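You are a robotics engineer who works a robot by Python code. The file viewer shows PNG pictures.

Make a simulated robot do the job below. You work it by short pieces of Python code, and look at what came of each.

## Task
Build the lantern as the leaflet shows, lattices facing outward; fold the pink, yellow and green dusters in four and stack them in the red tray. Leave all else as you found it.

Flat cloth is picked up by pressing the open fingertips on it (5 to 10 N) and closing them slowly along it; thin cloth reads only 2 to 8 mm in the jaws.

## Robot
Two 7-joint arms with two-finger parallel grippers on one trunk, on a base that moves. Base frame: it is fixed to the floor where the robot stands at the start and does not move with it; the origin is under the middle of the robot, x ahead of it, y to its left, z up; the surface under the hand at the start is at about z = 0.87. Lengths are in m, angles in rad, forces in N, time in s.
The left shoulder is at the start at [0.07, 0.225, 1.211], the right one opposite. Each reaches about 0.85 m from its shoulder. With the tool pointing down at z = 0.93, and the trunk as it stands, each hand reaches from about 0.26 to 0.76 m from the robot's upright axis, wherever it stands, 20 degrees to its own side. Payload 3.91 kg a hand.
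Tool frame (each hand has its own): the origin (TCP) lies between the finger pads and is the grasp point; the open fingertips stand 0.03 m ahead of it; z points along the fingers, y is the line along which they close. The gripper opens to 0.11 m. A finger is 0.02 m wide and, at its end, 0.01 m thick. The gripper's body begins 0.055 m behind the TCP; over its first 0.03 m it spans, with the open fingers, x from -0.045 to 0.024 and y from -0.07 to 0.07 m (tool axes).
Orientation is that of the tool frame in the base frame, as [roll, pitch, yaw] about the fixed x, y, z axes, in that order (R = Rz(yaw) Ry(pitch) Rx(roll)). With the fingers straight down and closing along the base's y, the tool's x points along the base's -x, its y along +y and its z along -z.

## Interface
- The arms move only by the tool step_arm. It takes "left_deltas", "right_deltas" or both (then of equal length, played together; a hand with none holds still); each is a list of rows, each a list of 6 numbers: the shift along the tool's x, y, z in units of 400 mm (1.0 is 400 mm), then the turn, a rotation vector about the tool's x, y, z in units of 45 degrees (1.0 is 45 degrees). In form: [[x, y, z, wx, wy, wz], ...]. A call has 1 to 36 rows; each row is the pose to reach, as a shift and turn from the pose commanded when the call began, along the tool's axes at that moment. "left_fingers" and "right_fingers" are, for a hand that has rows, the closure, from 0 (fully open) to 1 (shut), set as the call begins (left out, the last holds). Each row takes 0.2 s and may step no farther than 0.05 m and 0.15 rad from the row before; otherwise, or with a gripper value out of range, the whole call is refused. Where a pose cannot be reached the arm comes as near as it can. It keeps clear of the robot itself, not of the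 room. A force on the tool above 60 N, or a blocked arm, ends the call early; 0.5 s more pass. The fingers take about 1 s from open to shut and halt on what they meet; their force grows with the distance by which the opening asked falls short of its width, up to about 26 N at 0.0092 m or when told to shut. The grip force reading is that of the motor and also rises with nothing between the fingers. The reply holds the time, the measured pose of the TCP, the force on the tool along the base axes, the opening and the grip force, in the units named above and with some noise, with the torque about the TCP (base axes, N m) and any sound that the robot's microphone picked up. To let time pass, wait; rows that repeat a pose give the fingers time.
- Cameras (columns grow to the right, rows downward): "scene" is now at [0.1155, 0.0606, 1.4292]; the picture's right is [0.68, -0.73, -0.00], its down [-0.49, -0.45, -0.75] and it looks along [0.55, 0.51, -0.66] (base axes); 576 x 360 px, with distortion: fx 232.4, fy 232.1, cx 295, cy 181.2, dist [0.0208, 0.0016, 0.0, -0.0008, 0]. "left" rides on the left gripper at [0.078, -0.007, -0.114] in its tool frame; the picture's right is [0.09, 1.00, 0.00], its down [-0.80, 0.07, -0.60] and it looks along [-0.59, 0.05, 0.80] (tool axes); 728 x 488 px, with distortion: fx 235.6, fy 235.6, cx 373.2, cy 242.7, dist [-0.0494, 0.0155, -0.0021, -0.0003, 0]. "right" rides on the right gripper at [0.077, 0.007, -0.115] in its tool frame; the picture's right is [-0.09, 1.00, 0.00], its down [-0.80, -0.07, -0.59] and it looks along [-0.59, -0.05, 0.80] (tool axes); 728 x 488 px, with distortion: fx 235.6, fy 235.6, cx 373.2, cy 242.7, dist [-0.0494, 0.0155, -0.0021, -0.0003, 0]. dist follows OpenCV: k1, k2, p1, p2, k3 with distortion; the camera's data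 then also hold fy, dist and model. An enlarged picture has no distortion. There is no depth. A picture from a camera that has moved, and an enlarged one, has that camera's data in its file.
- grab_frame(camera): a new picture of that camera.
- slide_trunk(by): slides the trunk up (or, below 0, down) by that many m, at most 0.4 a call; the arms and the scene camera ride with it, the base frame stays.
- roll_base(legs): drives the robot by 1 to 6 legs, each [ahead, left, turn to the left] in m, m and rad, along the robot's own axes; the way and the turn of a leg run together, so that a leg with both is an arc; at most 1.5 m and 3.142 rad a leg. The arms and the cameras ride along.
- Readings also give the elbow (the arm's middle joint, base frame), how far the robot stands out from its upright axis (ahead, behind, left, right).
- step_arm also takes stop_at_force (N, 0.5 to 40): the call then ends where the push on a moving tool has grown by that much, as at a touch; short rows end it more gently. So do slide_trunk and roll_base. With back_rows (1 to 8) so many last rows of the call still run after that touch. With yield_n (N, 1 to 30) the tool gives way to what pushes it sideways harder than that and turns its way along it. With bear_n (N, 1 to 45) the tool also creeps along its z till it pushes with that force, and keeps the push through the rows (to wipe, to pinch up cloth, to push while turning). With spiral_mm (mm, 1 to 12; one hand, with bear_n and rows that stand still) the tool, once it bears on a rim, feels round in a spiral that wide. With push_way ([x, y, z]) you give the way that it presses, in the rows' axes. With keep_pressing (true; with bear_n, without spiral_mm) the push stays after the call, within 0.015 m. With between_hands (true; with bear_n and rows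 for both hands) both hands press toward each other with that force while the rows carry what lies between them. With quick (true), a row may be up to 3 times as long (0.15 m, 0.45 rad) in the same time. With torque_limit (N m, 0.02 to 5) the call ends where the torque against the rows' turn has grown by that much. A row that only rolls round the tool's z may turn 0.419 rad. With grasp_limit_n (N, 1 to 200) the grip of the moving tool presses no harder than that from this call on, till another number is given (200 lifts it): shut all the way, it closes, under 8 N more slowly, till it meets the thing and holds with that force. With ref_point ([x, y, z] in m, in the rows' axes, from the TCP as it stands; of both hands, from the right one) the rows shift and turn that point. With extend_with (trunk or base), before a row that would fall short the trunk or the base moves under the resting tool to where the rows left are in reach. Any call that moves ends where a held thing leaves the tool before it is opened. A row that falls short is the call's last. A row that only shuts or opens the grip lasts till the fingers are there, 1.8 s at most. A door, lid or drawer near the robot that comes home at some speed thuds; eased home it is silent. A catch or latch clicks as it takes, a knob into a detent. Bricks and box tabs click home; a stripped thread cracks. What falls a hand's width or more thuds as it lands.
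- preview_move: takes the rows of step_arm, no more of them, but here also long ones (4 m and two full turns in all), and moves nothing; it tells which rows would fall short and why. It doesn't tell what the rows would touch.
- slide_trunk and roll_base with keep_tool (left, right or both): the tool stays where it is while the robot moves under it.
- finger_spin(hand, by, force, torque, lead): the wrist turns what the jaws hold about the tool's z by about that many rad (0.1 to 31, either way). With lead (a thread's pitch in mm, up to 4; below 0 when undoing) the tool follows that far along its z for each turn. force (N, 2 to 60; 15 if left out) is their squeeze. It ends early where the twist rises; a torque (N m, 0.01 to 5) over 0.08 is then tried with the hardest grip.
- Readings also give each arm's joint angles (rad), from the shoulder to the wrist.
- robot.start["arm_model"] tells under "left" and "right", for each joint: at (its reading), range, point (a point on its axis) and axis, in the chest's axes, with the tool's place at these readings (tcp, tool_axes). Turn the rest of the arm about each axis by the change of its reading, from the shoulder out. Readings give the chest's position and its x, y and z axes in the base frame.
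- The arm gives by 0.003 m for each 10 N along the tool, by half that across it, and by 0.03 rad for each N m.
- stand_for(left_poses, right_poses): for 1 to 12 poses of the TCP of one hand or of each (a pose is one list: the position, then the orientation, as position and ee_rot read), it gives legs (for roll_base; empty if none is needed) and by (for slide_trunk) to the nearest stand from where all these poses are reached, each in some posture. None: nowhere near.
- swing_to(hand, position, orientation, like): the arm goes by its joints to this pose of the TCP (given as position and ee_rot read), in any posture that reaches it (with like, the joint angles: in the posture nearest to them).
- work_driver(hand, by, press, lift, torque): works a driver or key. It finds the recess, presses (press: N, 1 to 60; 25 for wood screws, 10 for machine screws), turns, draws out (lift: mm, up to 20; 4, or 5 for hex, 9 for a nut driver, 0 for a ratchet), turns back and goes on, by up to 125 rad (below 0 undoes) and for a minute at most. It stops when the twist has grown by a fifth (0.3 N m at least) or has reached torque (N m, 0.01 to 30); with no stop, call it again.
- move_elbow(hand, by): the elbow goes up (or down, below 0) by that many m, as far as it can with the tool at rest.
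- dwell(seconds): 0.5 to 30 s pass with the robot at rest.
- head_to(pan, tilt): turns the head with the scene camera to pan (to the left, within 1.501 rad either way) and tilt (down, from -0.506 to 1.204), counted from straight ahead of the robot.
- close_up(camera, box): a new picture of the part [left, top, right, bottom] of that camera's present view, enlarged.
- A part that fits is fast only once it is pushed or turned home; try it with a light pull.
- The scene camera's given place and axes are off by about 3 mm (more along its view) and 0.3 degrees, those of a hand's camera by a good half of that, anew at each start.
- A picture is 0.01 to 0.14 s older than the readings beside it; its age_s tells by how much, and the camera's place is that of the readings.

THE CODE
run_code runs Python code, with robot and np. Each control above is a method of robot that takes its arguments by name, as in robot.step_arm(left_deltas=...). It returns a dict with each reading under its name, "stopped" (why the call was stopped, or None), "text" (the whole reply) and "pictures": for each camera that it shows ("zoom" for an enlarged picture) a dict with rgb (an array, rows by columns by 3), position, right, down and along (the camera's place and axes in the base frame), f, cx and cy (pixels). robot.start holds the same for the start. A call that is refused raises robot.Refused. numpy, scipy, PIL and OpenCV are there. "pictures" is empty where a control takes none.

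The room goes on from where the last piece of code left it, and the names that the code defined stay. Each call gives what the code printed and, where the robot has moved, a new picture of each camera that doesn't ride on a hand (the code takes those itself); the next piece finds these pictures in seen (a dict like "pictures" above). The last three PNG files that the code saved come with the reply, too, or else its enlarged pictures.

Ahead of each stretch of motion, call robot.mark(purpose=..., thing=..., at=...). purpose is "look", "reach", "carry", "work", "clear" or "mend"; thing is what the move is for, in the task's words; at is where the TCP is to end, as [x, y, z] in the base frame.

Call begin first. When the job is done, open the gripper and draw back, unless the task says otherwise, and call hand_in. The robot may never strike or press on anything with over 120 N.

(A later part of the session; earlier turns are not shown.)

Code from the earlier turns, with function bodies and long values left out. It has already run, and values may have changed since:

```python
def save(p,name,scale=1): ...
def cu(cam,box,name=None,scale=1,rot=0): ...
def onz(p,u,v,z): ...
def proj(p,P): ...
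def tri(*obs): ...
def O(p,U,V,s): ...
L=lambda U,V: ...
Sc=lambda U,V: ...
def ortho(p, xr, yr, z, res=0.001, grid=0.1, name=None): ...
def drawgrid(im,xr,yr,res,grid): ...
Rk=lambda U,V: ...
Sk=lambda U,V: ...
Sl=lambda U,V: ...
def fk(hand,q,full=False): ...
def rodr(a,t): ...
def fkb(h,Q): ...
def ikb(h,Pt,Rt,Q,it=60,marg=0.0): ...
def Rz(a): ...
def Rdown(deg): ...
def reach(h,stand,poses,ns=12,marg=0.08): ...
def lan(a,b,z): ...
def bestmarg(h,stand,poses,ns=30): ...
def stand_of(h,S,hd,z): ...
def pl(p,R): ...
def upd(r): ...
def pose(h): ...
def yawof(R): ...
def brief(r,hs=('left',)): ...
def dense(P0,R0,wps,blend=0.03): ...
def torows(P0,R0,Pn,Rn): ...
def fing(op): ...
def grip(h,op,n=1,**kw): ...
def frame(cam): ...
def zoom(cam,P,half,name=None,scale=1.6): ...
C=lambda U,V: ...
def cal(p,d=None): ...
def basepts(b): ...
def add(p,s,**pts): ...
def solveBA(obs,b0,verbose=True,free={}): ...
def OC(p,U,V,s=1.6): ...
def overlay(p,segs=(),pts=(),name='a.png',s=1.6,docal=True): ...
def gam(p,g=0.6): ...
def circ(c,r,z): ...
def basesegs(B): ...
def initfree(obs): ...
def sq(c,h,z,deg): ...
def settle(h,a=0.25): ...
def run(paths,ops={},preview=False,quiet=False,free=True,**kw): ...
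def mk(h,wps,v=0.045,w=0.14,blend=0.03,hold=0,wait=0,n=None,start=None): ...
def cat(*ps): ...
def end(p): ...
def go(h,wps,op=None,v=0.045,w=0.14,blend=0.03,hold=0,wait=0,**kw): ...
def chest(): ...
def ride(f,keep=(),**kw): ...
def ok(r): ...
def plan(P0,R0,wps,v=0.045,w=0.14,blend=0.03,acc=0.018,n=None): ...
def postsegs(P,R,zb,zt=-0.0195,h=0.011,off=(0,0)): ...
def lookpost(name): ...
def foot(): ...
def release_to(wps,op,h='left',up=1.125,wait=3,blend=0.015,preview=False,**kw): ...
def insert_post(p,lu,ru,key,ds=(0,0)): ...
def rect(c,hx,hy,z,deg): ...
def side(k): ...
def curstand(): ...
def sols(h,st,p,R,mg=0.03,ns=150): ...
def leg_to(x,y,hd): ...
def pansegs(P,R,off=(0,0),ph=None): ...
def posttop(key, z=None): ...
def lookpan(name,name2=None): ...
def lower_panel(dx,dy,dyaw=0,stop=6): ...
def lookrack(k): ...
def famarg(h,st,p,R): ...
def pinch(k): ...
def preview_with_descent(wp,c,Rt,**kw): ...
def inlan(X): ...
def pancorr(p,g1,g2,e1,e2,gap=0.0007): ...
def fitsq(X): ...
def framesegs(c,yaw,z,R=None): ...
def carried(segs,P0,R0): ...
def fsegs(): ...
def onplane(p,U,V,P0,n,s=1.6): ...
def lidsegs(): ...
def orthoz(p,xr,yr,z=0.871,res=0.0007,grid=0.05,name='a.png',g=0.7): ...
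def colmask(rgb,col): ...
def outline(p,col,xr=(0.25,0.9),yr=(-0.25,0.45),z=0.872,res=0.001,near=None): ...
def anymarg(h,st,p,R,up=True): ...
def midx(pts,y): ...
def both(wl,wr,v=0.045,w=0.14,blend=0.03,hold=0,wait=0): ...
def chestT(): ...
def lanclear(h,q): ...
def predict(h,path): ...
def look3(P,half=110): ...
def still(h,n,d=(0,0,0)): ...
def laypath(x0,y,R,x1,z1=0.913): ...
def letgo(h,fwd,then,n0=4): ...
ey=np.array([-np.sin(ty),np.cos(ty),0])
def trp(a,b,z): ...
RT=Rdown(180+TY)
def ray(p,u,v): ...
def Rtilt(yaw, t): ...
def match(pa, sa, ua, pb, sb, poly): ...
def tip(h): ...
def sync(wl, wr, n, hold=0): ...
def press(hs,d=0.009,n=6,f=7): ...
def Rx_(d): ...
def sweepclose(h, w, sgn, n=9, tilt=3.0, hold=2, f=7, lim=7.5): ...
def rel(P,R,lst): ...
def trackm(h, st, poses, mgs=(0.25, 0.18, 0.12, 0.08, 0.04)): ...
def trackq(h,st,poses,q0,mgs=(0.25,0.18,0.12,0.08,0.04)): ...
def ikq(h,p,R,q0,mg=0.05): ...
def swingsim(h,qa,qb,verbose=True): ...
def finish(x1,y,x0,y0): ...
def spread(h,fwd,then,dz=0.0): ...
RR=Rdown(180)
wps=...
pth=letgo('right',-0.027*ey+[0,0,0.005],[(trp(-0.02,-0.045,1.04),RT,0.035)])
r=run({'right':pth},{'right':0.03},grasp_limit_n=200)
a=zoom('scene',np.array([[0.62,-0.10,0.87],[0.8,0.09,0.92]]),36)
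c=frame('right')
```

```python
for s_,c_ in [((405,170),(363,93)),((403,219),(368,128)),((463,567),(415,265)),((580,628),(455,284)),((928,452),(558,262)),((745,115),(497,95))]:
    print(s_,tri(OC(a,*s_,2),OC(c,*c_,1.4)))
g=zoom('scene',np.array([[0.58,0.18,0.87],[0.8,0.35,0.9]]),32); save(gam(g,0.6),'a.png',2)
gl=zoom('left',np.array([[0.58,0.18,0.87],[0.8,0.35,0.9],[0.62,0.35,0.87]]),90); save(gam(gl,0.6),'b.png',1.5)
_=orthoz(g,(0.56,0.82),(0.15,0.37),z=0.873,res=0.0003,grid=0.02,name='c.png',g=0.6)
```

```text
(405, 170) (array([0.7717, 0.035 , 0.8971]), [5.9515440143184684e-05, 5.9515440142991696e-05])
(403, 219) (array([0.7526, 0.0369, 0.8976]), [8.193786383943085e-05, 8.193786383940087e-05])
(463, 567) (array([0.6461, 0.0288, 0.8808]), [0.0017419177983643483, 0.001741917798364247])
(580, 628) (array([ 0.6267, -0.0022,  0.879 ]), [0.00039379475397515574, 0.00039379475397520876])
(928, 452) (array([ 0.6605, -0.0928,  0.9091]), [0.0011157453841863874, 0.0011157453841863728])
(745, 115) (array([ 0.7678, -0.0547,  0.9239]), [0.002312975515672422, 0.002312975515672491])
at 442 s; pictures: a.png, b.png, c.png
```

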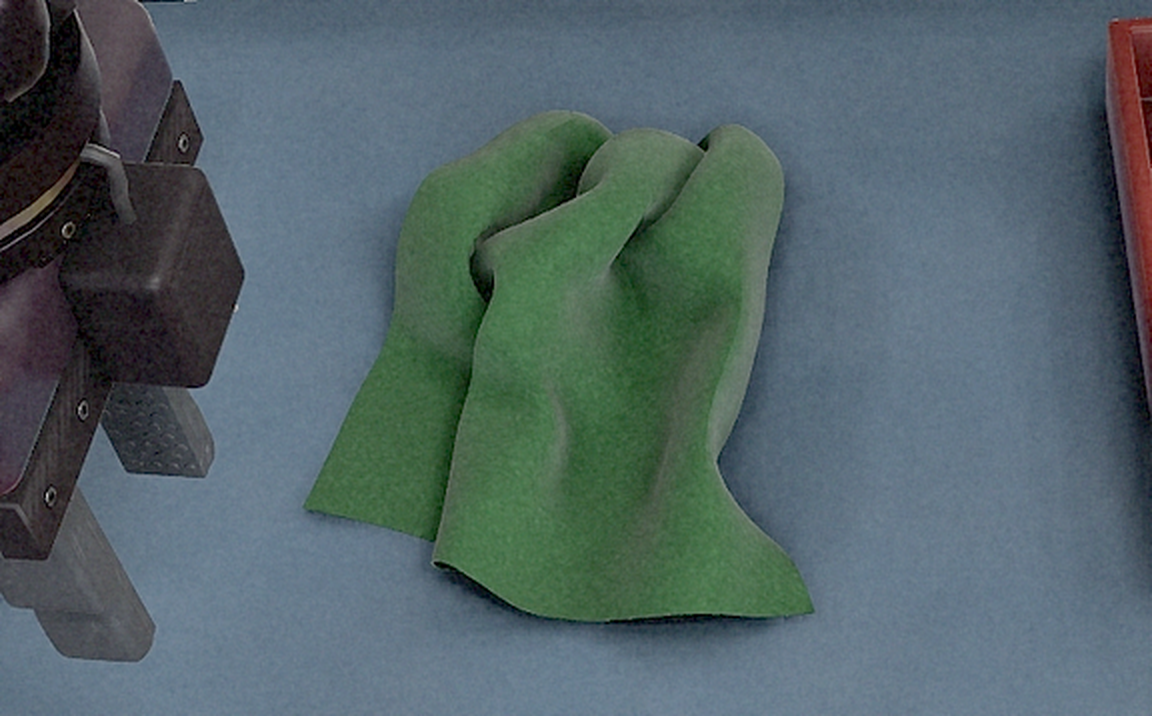

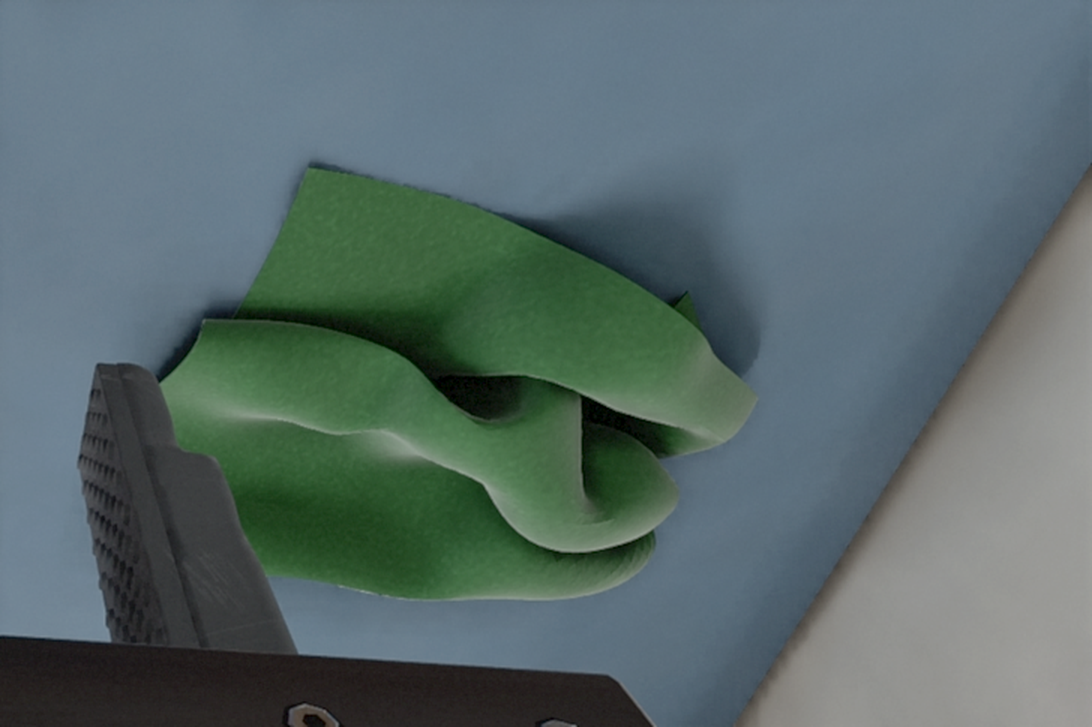

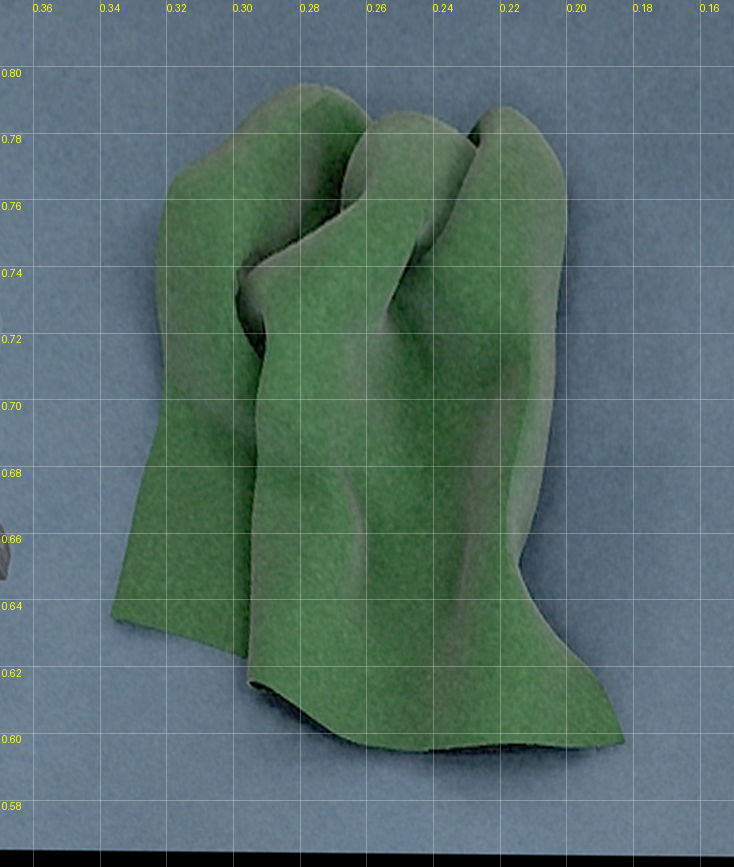

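```python
RR=Rdown(90); RL=Rdown(-102)
wr=[((0.63,0.17,1.01),Rdown(105)),((0.622,0.208,0.965),RR,0.025)]
wl=[((0.645,0.385,1.0),RL)]
paths=both(wl,wr,blend=0.025)
r=run(paths,preview=True); m=predict('left',paths['left'])
if ok(r) and m>0.03:
    robot.mark(purpose='reach',thing='green duster',at=[0.622,0.213,0.902])
    r=run(paths,{'left':0.036,'right':0.035})
    c=cu('right',[200,60,550,295]); c['cam']='right'; save(gam(c,0.6),'c.png',1.4)
    b=cu('left',[200,60,550,295]); b['cam']='left'; save(gam(b,0.6),'b.png',1.4)
```

```text
16 rows: every row is in reach
left predicted q [ 1.96  0.61 -2.35  1.46 -1.06  0.38  0.62] lantern clearance [0.192 0.183 0.147 0.116 0.095 0.091 0.124]
t 445.4 stopped: None
  left [0.646  0.3847 0.9989] yaw -102.02 z [-0.0046 -0.0041 -1.    ] F [-0.3, -1.8, 0.3] T [0.18, -0.15, 0.05] open 0.036 grip 0.1 q [ 1.9   0.65 -2.21  1.44 -1.16  0.31  0.57]
  right [0.6216 0.2098 0.9644] yaw 89.99 z [-0.0016  0.     -1.    ] F [-0.6, -1.2, 0.4] T [0.1, -0.11, 0.06] open 0.0348 grip 0.1 q [ 1.62 -0.25 -1.98  0.87 -1.27  0.3   1.16]
  > left joints allow a turn about the tool's z of: [3.665, -2.618]
  > right joints allow a turn about the tool's z of: [1.92, -2.094]
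at 445 s; pictures: scene, c.png, b.png
```

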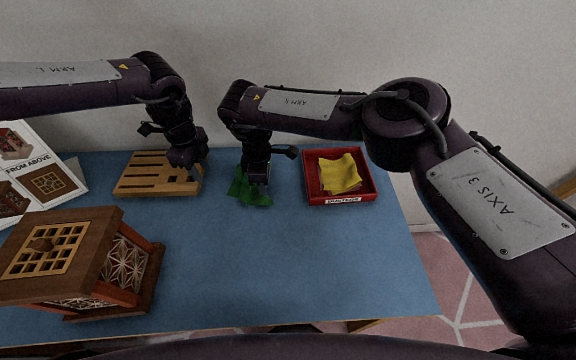

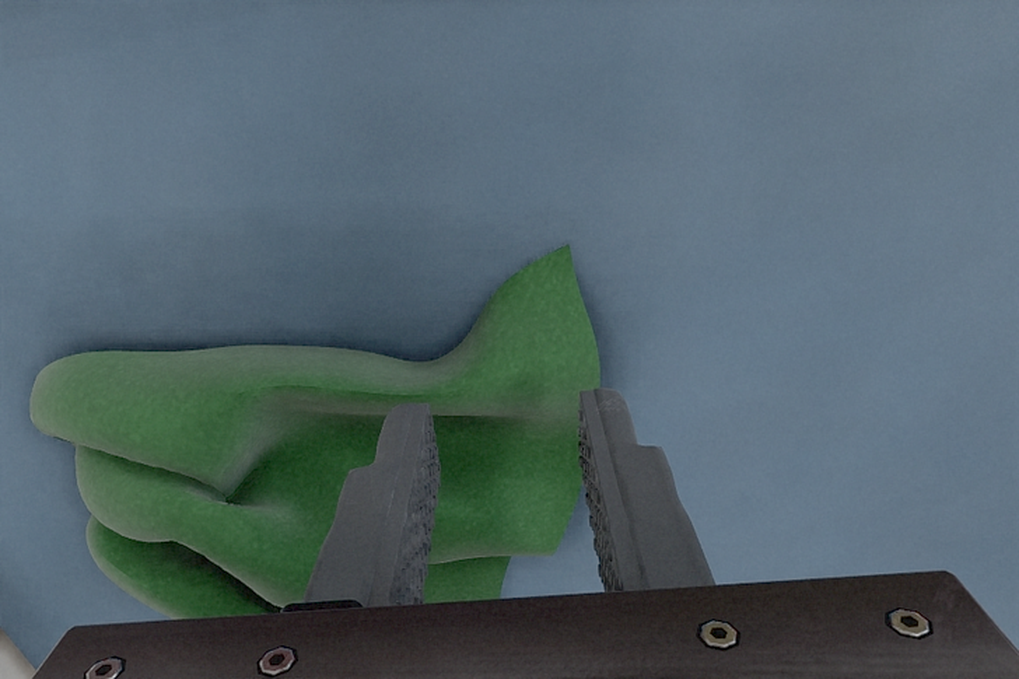

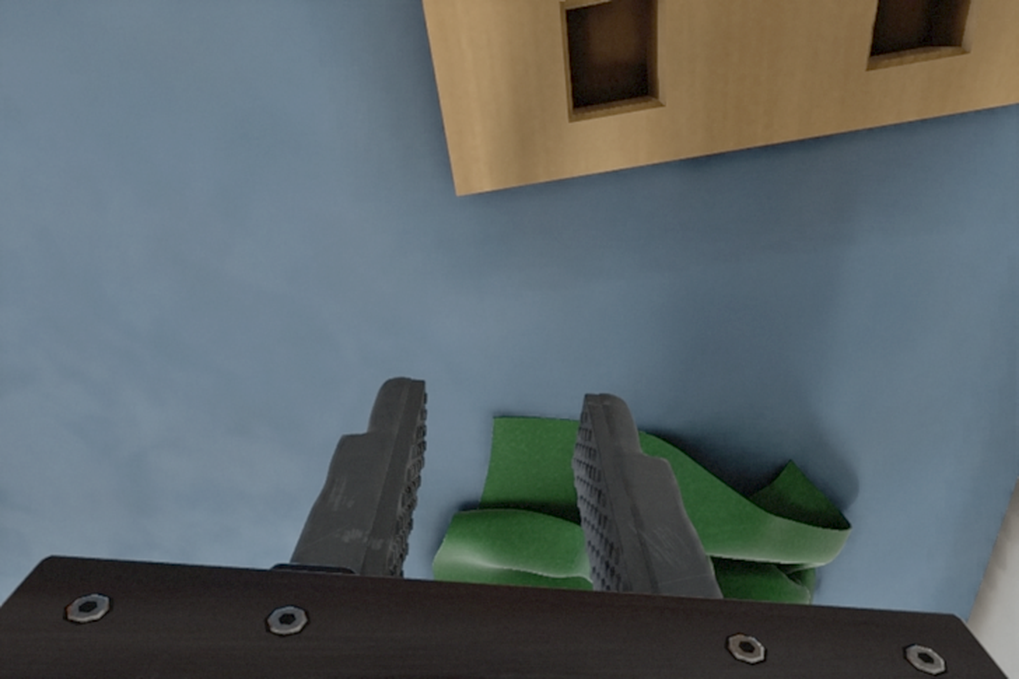

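```python
print('tip',tri(OC(g,815,612,2),OC(c,569,243,1.4)))
for ua in [(770,616),(720,615),(670,617)]: print('near',match(g,2,ua,c,1.4,[(569,243),(575,280),(590,325),(599,370),(598,392)])[:2])
for ua in [(800,575),(775,540),(745,510),(725,480),(716,455)]: print('side',match(g,2,ua,c,1.4,[(569,243),(520,270),(495,295),(478,322),(462,347),(435,362),(400,360)])[:2])
print('left tip',onz(*OC(b,495,416,1.4),0.872),onz(*OC(b,482,500,1.4),0.872),onz(*OC(b,575,419,1.4),0.872))
```

```text
tip (array([0.5989, 0.1827, 0.8703]), [9.51121091304709e-05, 9.511210913040653e-05])
near (array([0.5968, 0.1955, 0.8718]), 5.360293049497697e-05)
near (array([0.593 , 0.209 , 0.8789]), 7.505473035875011e-05)
near (array([0.5913, 0.2229, 0.8808]), 1.7405880591240572e-05)
side (array([0.6106, 0.1874, 0.8718]), 1.5514442671029338e-06)
side (array([0.6223, 0.1953, 0.8728]), 2.096453004331013e-05)
side (array([0.6301, 0.2042, 0.8771]), 5.1348577739964014e-05)
side (array([0.6385, 0.2104, 0.8806]), 2.7984594360346047e-05)
side (array([0.6552, 0.2154, 0.8696]), 5.502949137678883e-07)
left tip [0.6368 0.3384 0.872 ] [0.6258 0.2984 0.872 ] [0.6688 0.3332 0.872 ]
at 445 s; pictures: none, as the robot has not moved
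```

```python
RR=Rdown(106)
robot.mark(purpose='reach',thing='green duster',at=[0.617,0.214,0.902])
r=go('right',[((0.6175,0.213,0.935),RR,0.02),((0.617,0.2135,0.912),RR,0.012)],blend=0.01)
press(['right'],f=7)
c=cu('right',[200,60,550,295]); save(gam(c,0.6),'b.png',1.4)
r=run({'right':still('right',7)},{'right':0.0},bear_n=7,grasp_limit_n=7.5)
c=cu('right',[200,60,550,295]); save(gam(c,0.6),'c.png',1.4)
```

```text
t 447.9 stopped: None
  right [0.6171 0.2135 0.9107] yaw 105.92 z [-0.0015 -0.0004 -1.    ] F [-0.5, -0.1, 0.8] T [0.13, -0.09, 0.06] open 0.0348 grip 0.1 q [ 1.54 -0.3  -2.09  0.8  -1.16  0.32  0.9 ]
  > right joints allow a turn about the tool's z of: [2.443, -1.222]
t 449.3 stopped: None
  right [0.6176 0.2134 0.9013] yaw 105.80 z [ 0.0009 -0.0018 -1.    ] F [1.8, -1.5, 7.0] T [0.16, 0.18, 0.2] open 0.0348 grip 0.0 q [ 1.51 -0.32 -2.11  0.77 -1.15  0.32  0.89]
  > right joints allow a turn about the tool's z of: [2.618, -1.047]
t 453.3 stopped: None
  right [0.6175 0.214  0.9015] yaw 105.69 z [ 0.0035  0.001  -1.    ] F [-1.2, -1.5, 7.3] T [0.13, -0.09, 0.1] open 0.002 grip 12.4 q [ 1.51 -0.32 -2.1   0.78 -1.15  0.31  0.9 ]
  > right joints allow a turn about the tool's z of: [2.618, -1.047]
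at 453 s; pictures: scene, b.png, c.png
```

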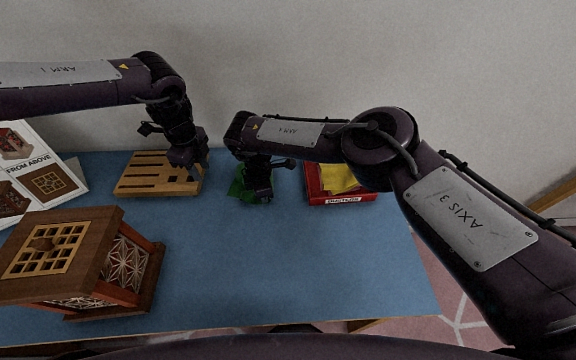

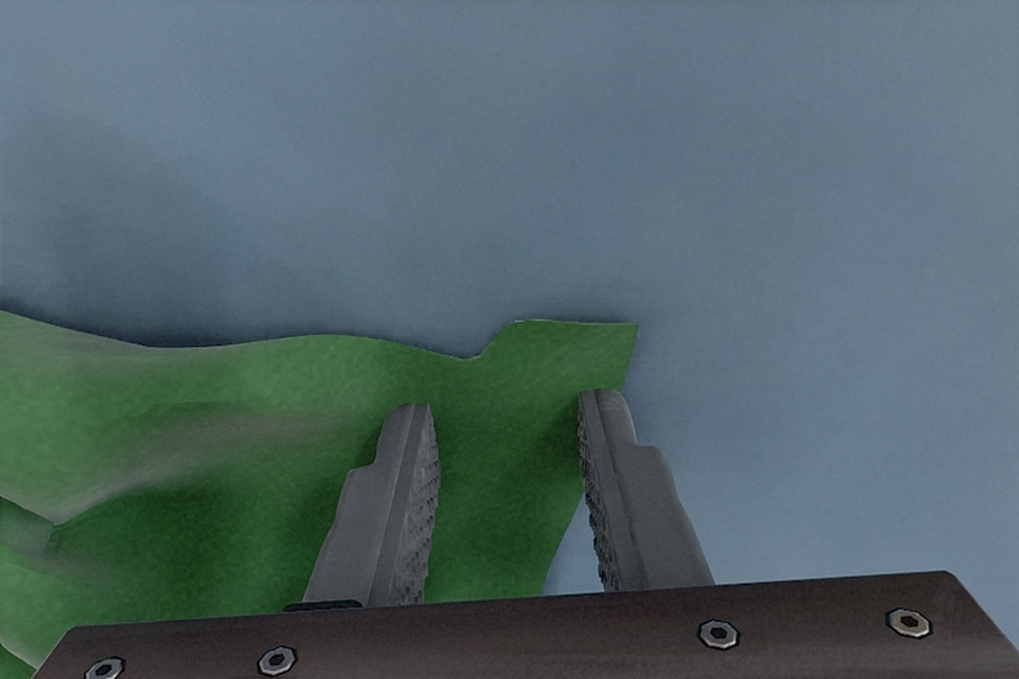

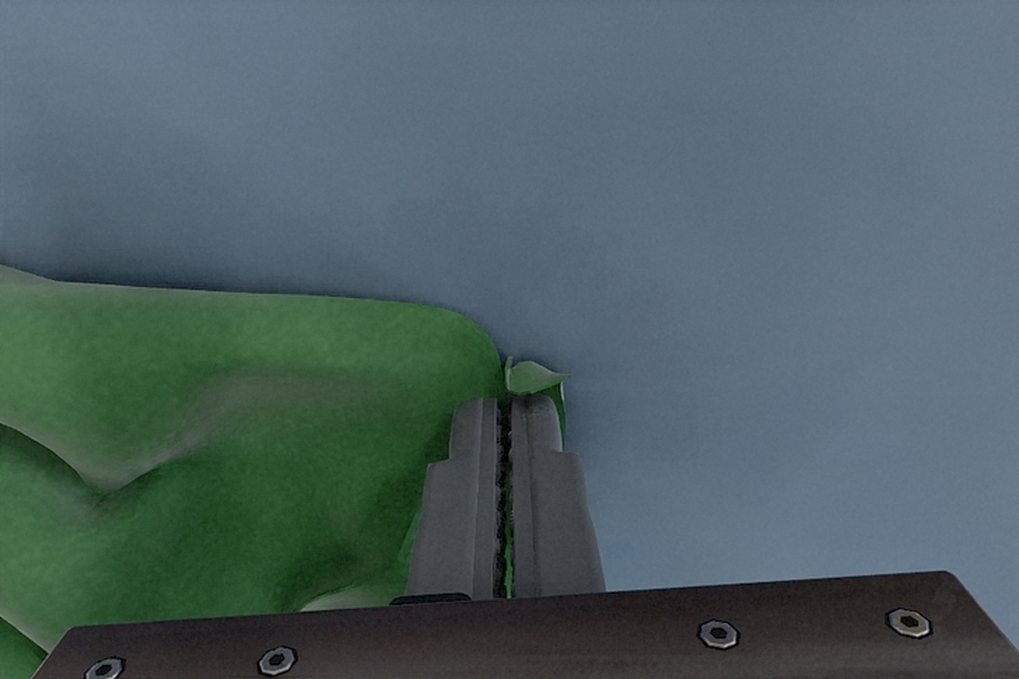

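```python
RR=Rdown(94); RL=Rdown(-100)
wr=[((0.617,0.205,0.92),Rdown(102),0.015),((0.615,0.148,0.935),RR,0.015)]
wl=[((0.655,0.32,0.955),RL,0.02)]
paths=both(wl,wr,blend=0.012)
r=run(paths,preview=True)
if ok(r):
    robot.mark(purpose='reach',thing='green duster',at=[0.658,0.31,0.902])
    r=run(paths,{'right':0.0},grasp_limit_n=14)
    c=cu('right',[200,60,550,295]); c['cam']='right'; save(gam(c,0.6),'a.png',1.4)
    b=cu('left',[200,60,550,295]); b['cam']='left'; save(gam(b,0.6),'b.png',1.4)
    _=orthoz(b,(0.56,0.78),(0.20,0.38),z=0.872,res=0.0003,grid=0.02,name='c.png',g=0.6)
```

```text
6 rows: every row is in reach
t 455.4 stopped: None
  left [0.6559 0.3196 0.954 ] yaw -100.30 z [-0.0035  0.0006 -1.    ] F [0.7, -0.1, 1.5] T [0.25, 0.18, 0.39] open 0.036 grip 0.0 q [ 1.76  0.49 -2.16  1.35 -1.12  0.26  0.7 ]
  right [0.6146 0.1477 0.9329] yaw 94.11 z [-0.0034 -0.0023 -1.    ] F [0.9, 0.2, 0.5] T [-0.05, 0.16, -0.1] open 0.0017 grip 12.6 q [ 1.59 -0.03 -1.97  1.12 -1.22  0.18  1.1 ]
  > left joints allow a turn about the tool's z of: [3.84, -2.443]
  > right joints allow a turn about the tool's z of: [2.094, -4.538]
at 455 s; pictures: scene, a.png, b.png, c.png
```

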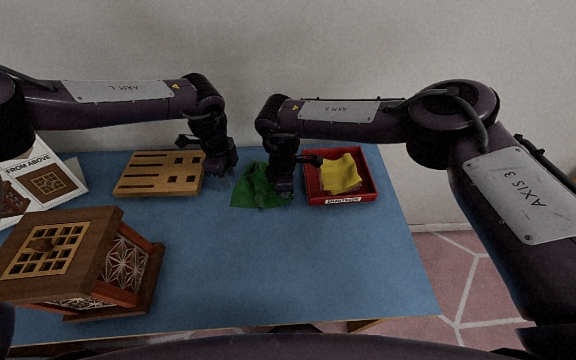

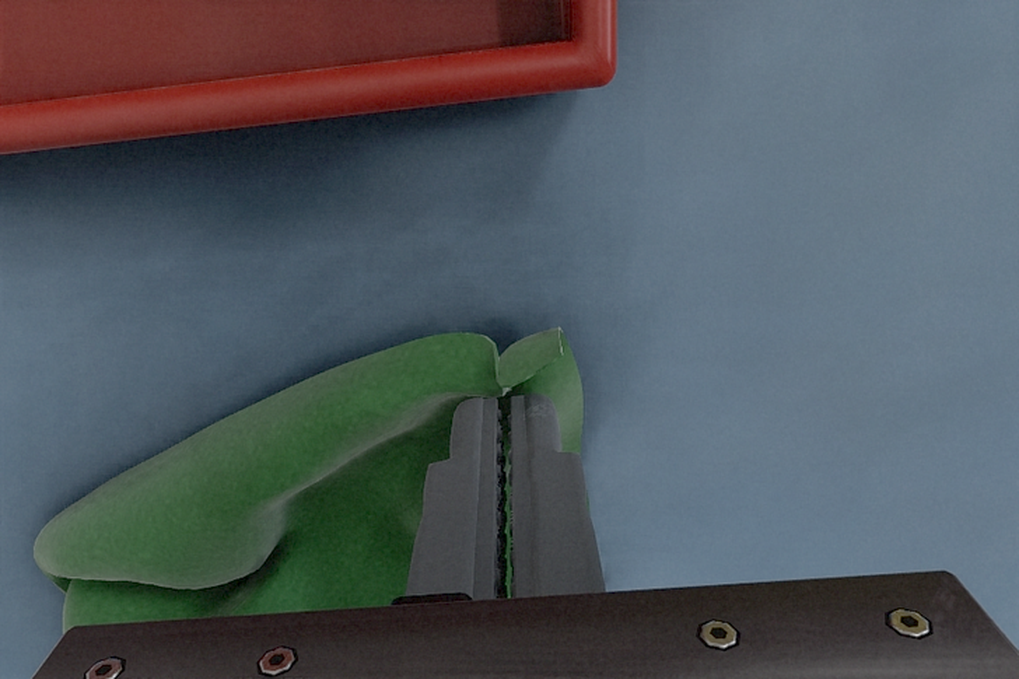

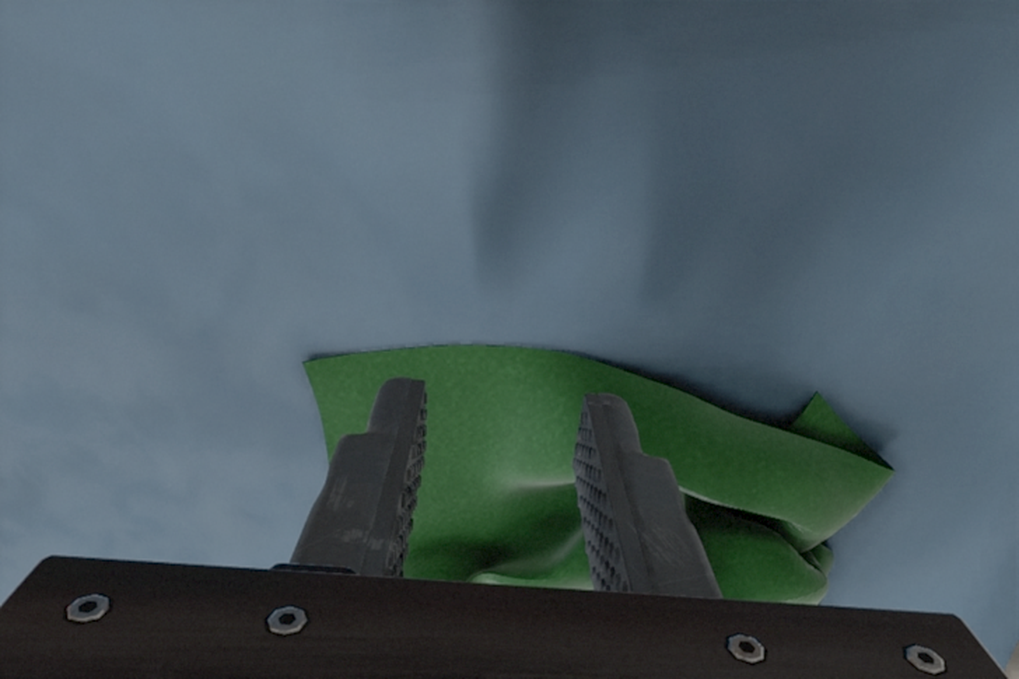

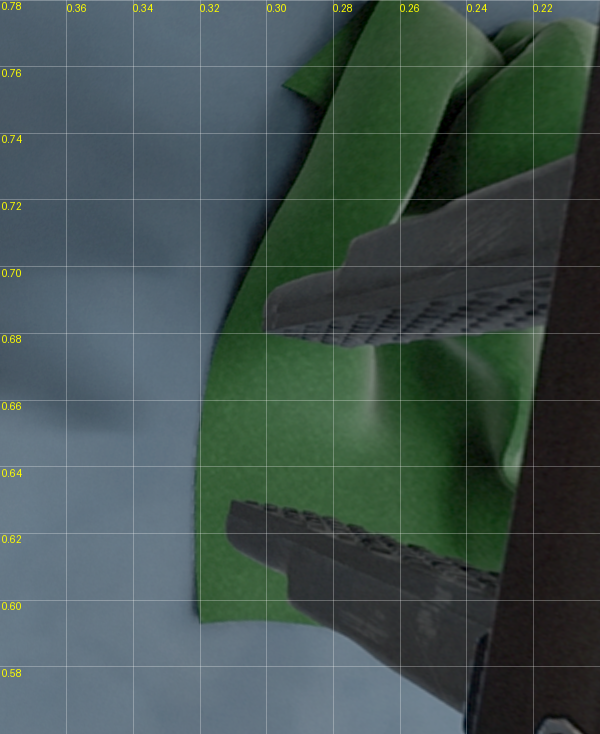

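```python
RL=Rdown(-90)
wl=[((0.623,0.298,0.935),RL,0.02),((0.6225,0.297,0.912),RL,0.012)]
r=go('left',wl,blend=0.01,preview=True)
if ok(r):
    robot.mark(purpose='reach',thing='green duster',at=[0.6225,0.297,0.902])
    r=go('left',wl,blend=0.01)
    press(['left'],f=7)
    b=cu('left',[200,60,550,295]); save(gam(b,0.6),'b.png',1.4)
    r=run({'left':still('left',7)},{'left':0.0},bear_n=7,grasp_limit_n=7.5)
    b=cu('left',[200,60,550,295]); save(gam(b,0.6),'c.png',1.4)
```

```text
6 rows: every row is in reach
t 457.1 stopped: None
  left [0.6226 0.2968 0.912 ] yaw -90.10 z [ 0.0016 -0.002  -1.    ] F [0.1, -0.1, 0.8] T [0.29, 0.2, 0.12] open 0.036 grip 0.1 q [ 1.67  0.5  -2.13  1.45 -1.06  0.14  0.96]
  > left joints allow a turn about the tool's z of: [4.189, -2.269]
t 458.4 stopped: None
  left [0.6229 0.2964 0.9013] yaw -90.10 z [ 0.0016 -0.002  -1.    ] F [-0.2, -0.4, 5.4] T [0.18, 0.12, 0.01] open 0.0362 grip 0.0 q [ 1.64  0.49 -2.13  1.42 -1.05  0.13  0.95]
  > left joints allow a turn about the tool's z of: [4.189, -2.269]
t 462.4 stopped: None
  left [0.6231 0.2962 0.9013] yaw -89.99 z [ 0.0056 -0.002  -1.    ] F [-0.8, 0.0, 7.4] T [0.32, -0.03, 0.04] open 0.0023 grip 8.0 q [ 1.64  0.49 -2.13  1.42 -1.05  0.13  0.96]
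  > left joints allow a turn about the tool's z of: [4.189, -2.269]
at 462 s; pictures: scene, b.png, c.png
```

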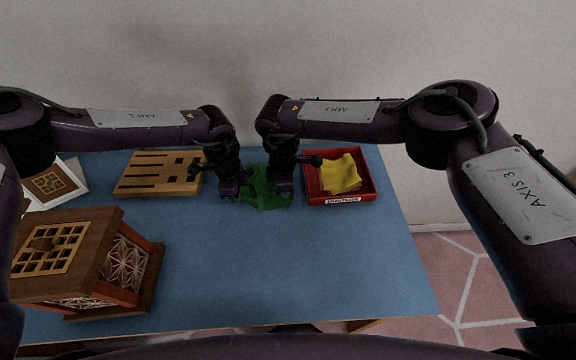

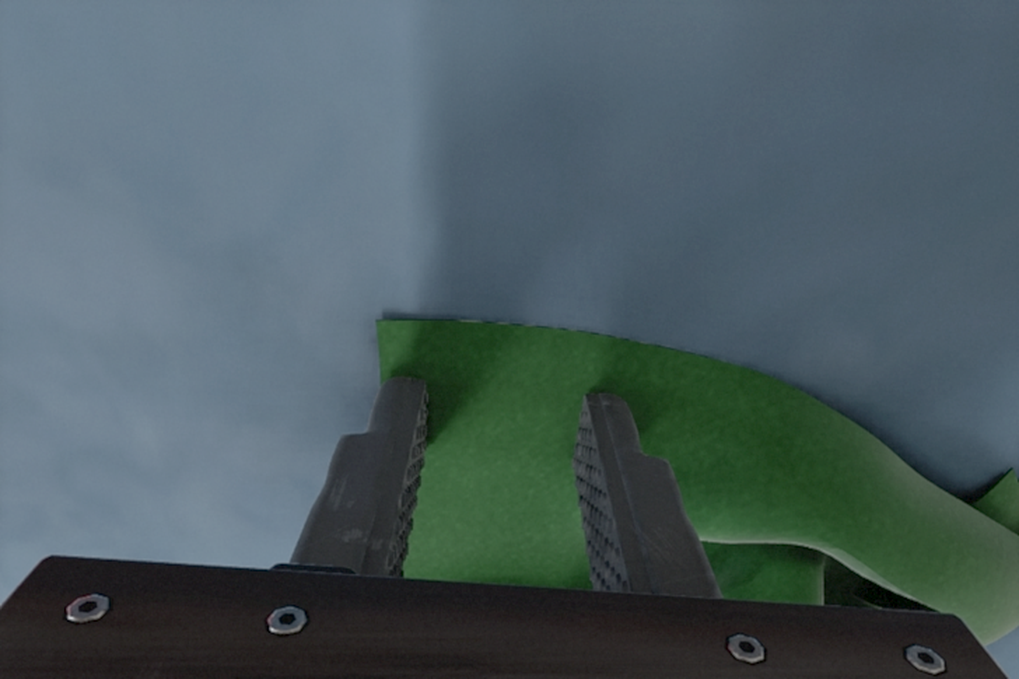

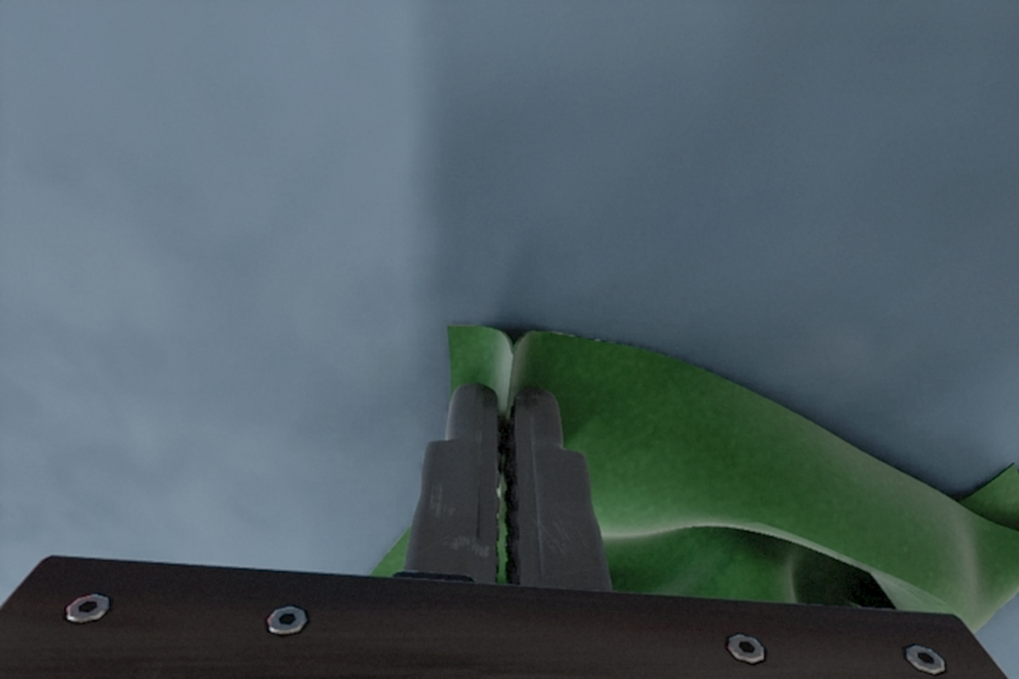

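```python
RR=Rdown(90)
wl=[((0.622,0.305,0.945),RL,0.018),((0.60,0.312,1.05),RL,0.03),((0.53,0.29,1.122),RL,0.03),((0.415,0.25,1.122),RL,0.03)]
wr=[((0.617,0.14,0.955),RR,0.018),((0.60,0.128,1.05),RR,0.03),((0.53,0.103,1.122),RR,0.03),((0.415,0.062,1.122),RR,0.03)]
paths=sync([w[:2] for w in wl],[w[:2] for w in wr],16,hold=1)
print(np.linalg.norm(paths['left'][0]-paths['right'][0],axis=1).round(3))
r=run(paths,preview=True); m=predict('left',paths['left'])
if ok(r) and m>0.03:
    robot.mark(purpose='work',thing='green duster',at=list(wl[-1][0]))
    r=run(paths,{'left':0.0,'right':0.0},grasp_limit_n=14)
    a,b,c=look3(np.array([[0.415,0.0,0.87],[0.415,0.3,1.12]]),70)
```

```text
[0.154 0.157 0.159 0.163 0.167 0.172 0.178 0.184 0.185 0.186 0.187 0.187 0.187 0.188 0.188 0.188 0.188]
17 rows: every row is in reach
left predicted q [ 2.13  0.76 -1.77  2.38 -1.4   0.41  1.62] lantern clearance [0.151 0.132 0.176 0.168 0.149 0.141 0.158]
t 466.9 stopped: None
  left [0.4151 0.2492 1.1193] yaw -89.99 z [ 0.0004  0.     -1.    ] F [-0.7, -0.2, 0.7] T [0.12, -0.1, 0.15] open 0.0023 grip 12.7 q [ 2.34  0.7  -1.99  2.4  -1.22  0.46  1.66]
  right [0.4154 0.0616 1.1193] yaw 90.10 z [-0.0004  0.004  -1.    ] F [0.2, -1.2, 0.2] T [0.21, 0.01, 0.01] open 0.0017 grip 13.2 q [ 2.19  0.46 -1.82  2.27 -1.23  0.44  1.81]
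  > left joints allow a turn about the tool's z of: [4.712, -1.222]
  > right joints allow a turn about the tool's z of: [1.222, -4.887]
at 468 s; pictures: scene, a.png, b.png, c.png
```

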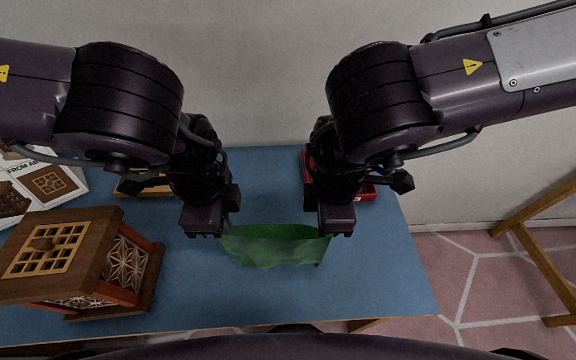

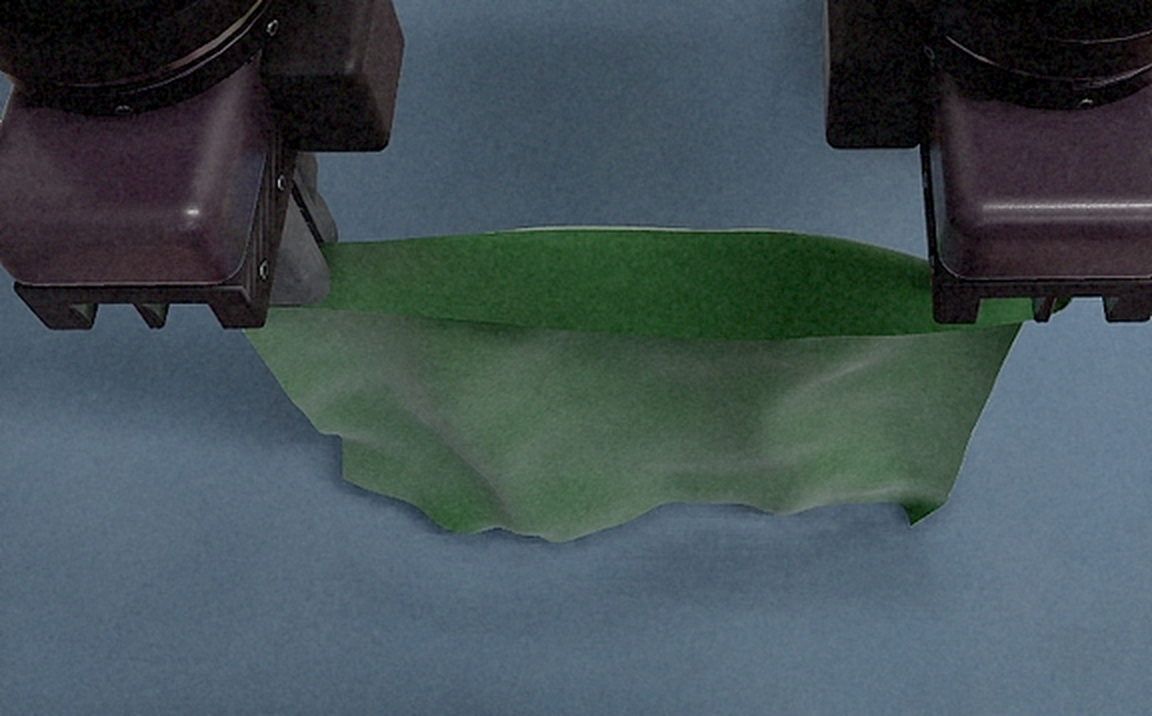

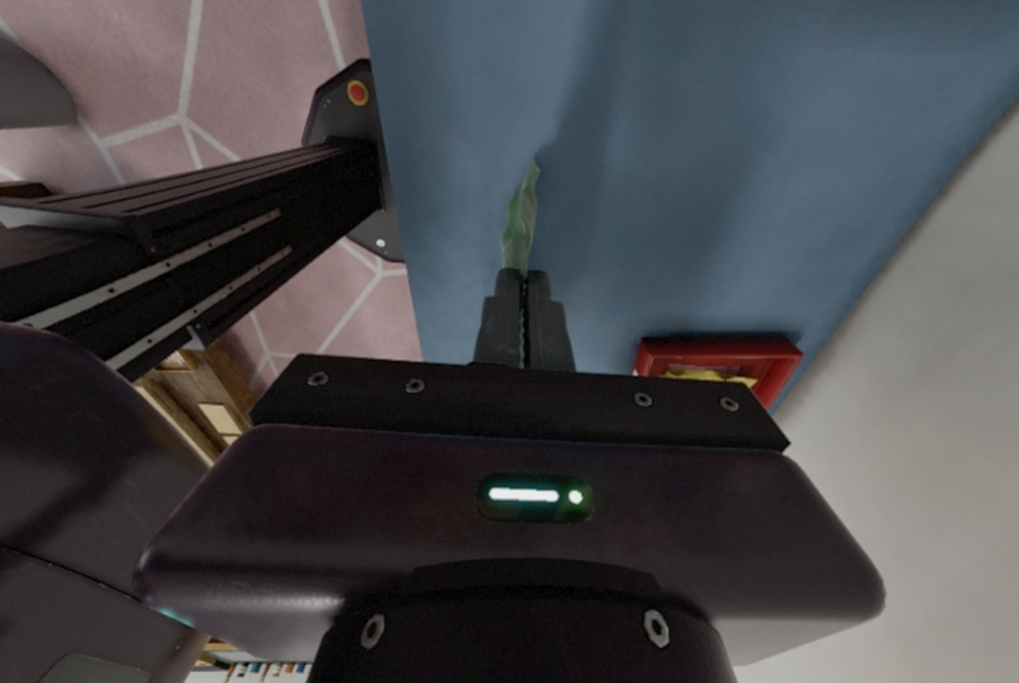

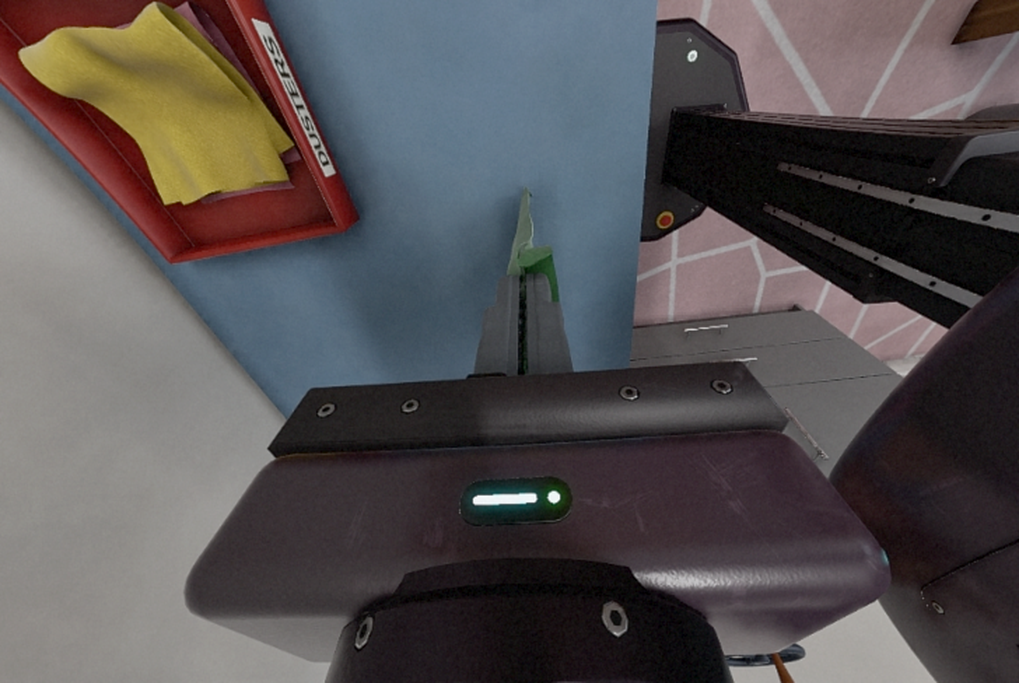

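```python
print(tri(OC(a,343,480,2),OC(b,536,162,1.4)))
print(tri(OC(a,912,526,2),OC(c,527,186,1.4)),tri(OC(a,947,500,2),OC(c,527,186,1.4)))
p=cu('right',[320,120,440,225]); save(gam(p,0.55),'c.png',1.4)
p=cu('left',[320,100,440,205]); save(gam(p,0.55),'b.png',1.4)
```

```text
(array([0.4239, 0.2791, 0.8885]), [0.0020673112505084777, 0.00206731125050842])
(array([0.4113, 0.0622, 0.8567]), [0.0020674938655804425, 0.0020674938655804104]) (array([0.41  , 0.0532, 0.8953]), [0.0005226205147508764, 0.0005226205147509183])
at 468 s; pictures: c.png, b.png
```

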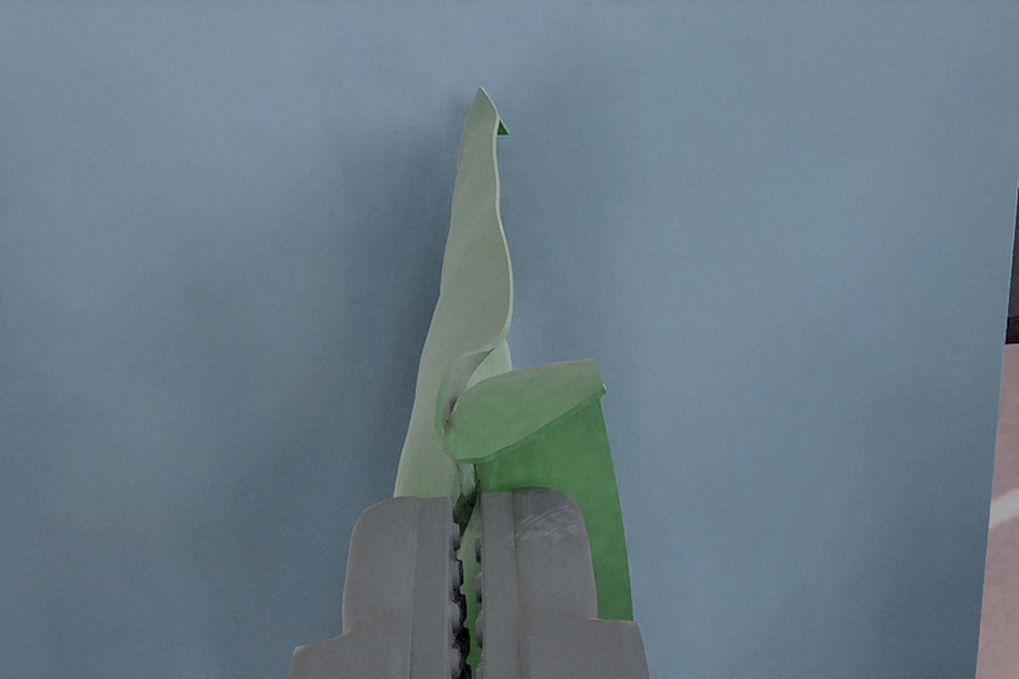

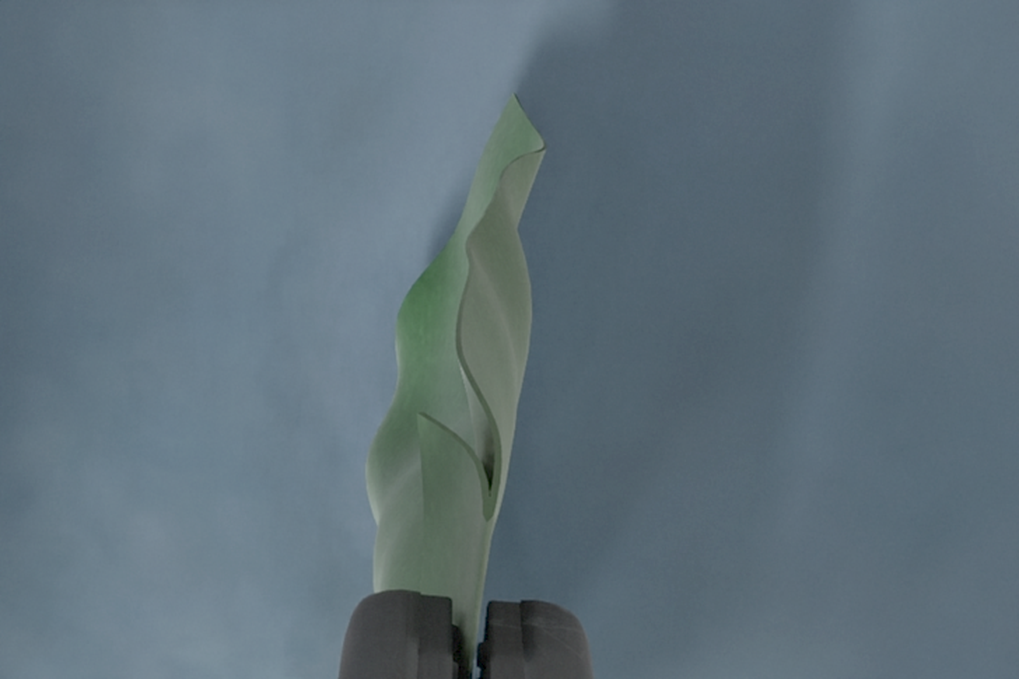

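```python
yl,yr=0.2505,0.0605
prof=[(0.421,1.069),(0.462,1.056),(0.515,1.022),(0.562,0.974),(0.577,0.959)]
wl=[((x,yl,z+0.03),RL,0.022) for x,z in prof]; wr=[((x,yr,z+0.03),RR,0.022) for x,z in prof]
paths=both(wl,wr,blend=0.02)
r=run(paths,preview=True)
if ok(r):
    robot.mark(purpose='work',thing='green duster',at=list(wl[-1][0]))
    r=run(paths)
    a,b,c=look3(np.array([[0.40,0.0,0.87],[0.58,0.3,0.96]]),60)
```

```text
11 rows: every row is in reach
t 470.8 stopped: None
  left [0.5772 0.2503 0.9869] yaw -89.99 z [-0.0016 -0.002  -1.    ] F [-0.5, -1.9, 0.8] T [0.1, -0.03, 0.04] open 0.0023 grip 13.0 q [ 1.93  0.46 -2.2   1.74 -1.06  0.24  1.24]
  right [0.5774 0.0598 0.9875] yaw 90.10 z [-0.0004  0.004  -1.    ] F [-0.2, 0.5, 2.5] T [0.01, 0.22, 0.02] open 0.0017 grip 12.6 q [ 1.9   0.26 -2.15  1.64 -1.06  0.28  1.35]
  > left joints allow a turn about the tool's z of: [4.363, -1.92]
  > right joints allow a turn about the tool's z of: [1.745, -4.538]
at 471 s; pictures: scene, a.png, b.png, c.png
```

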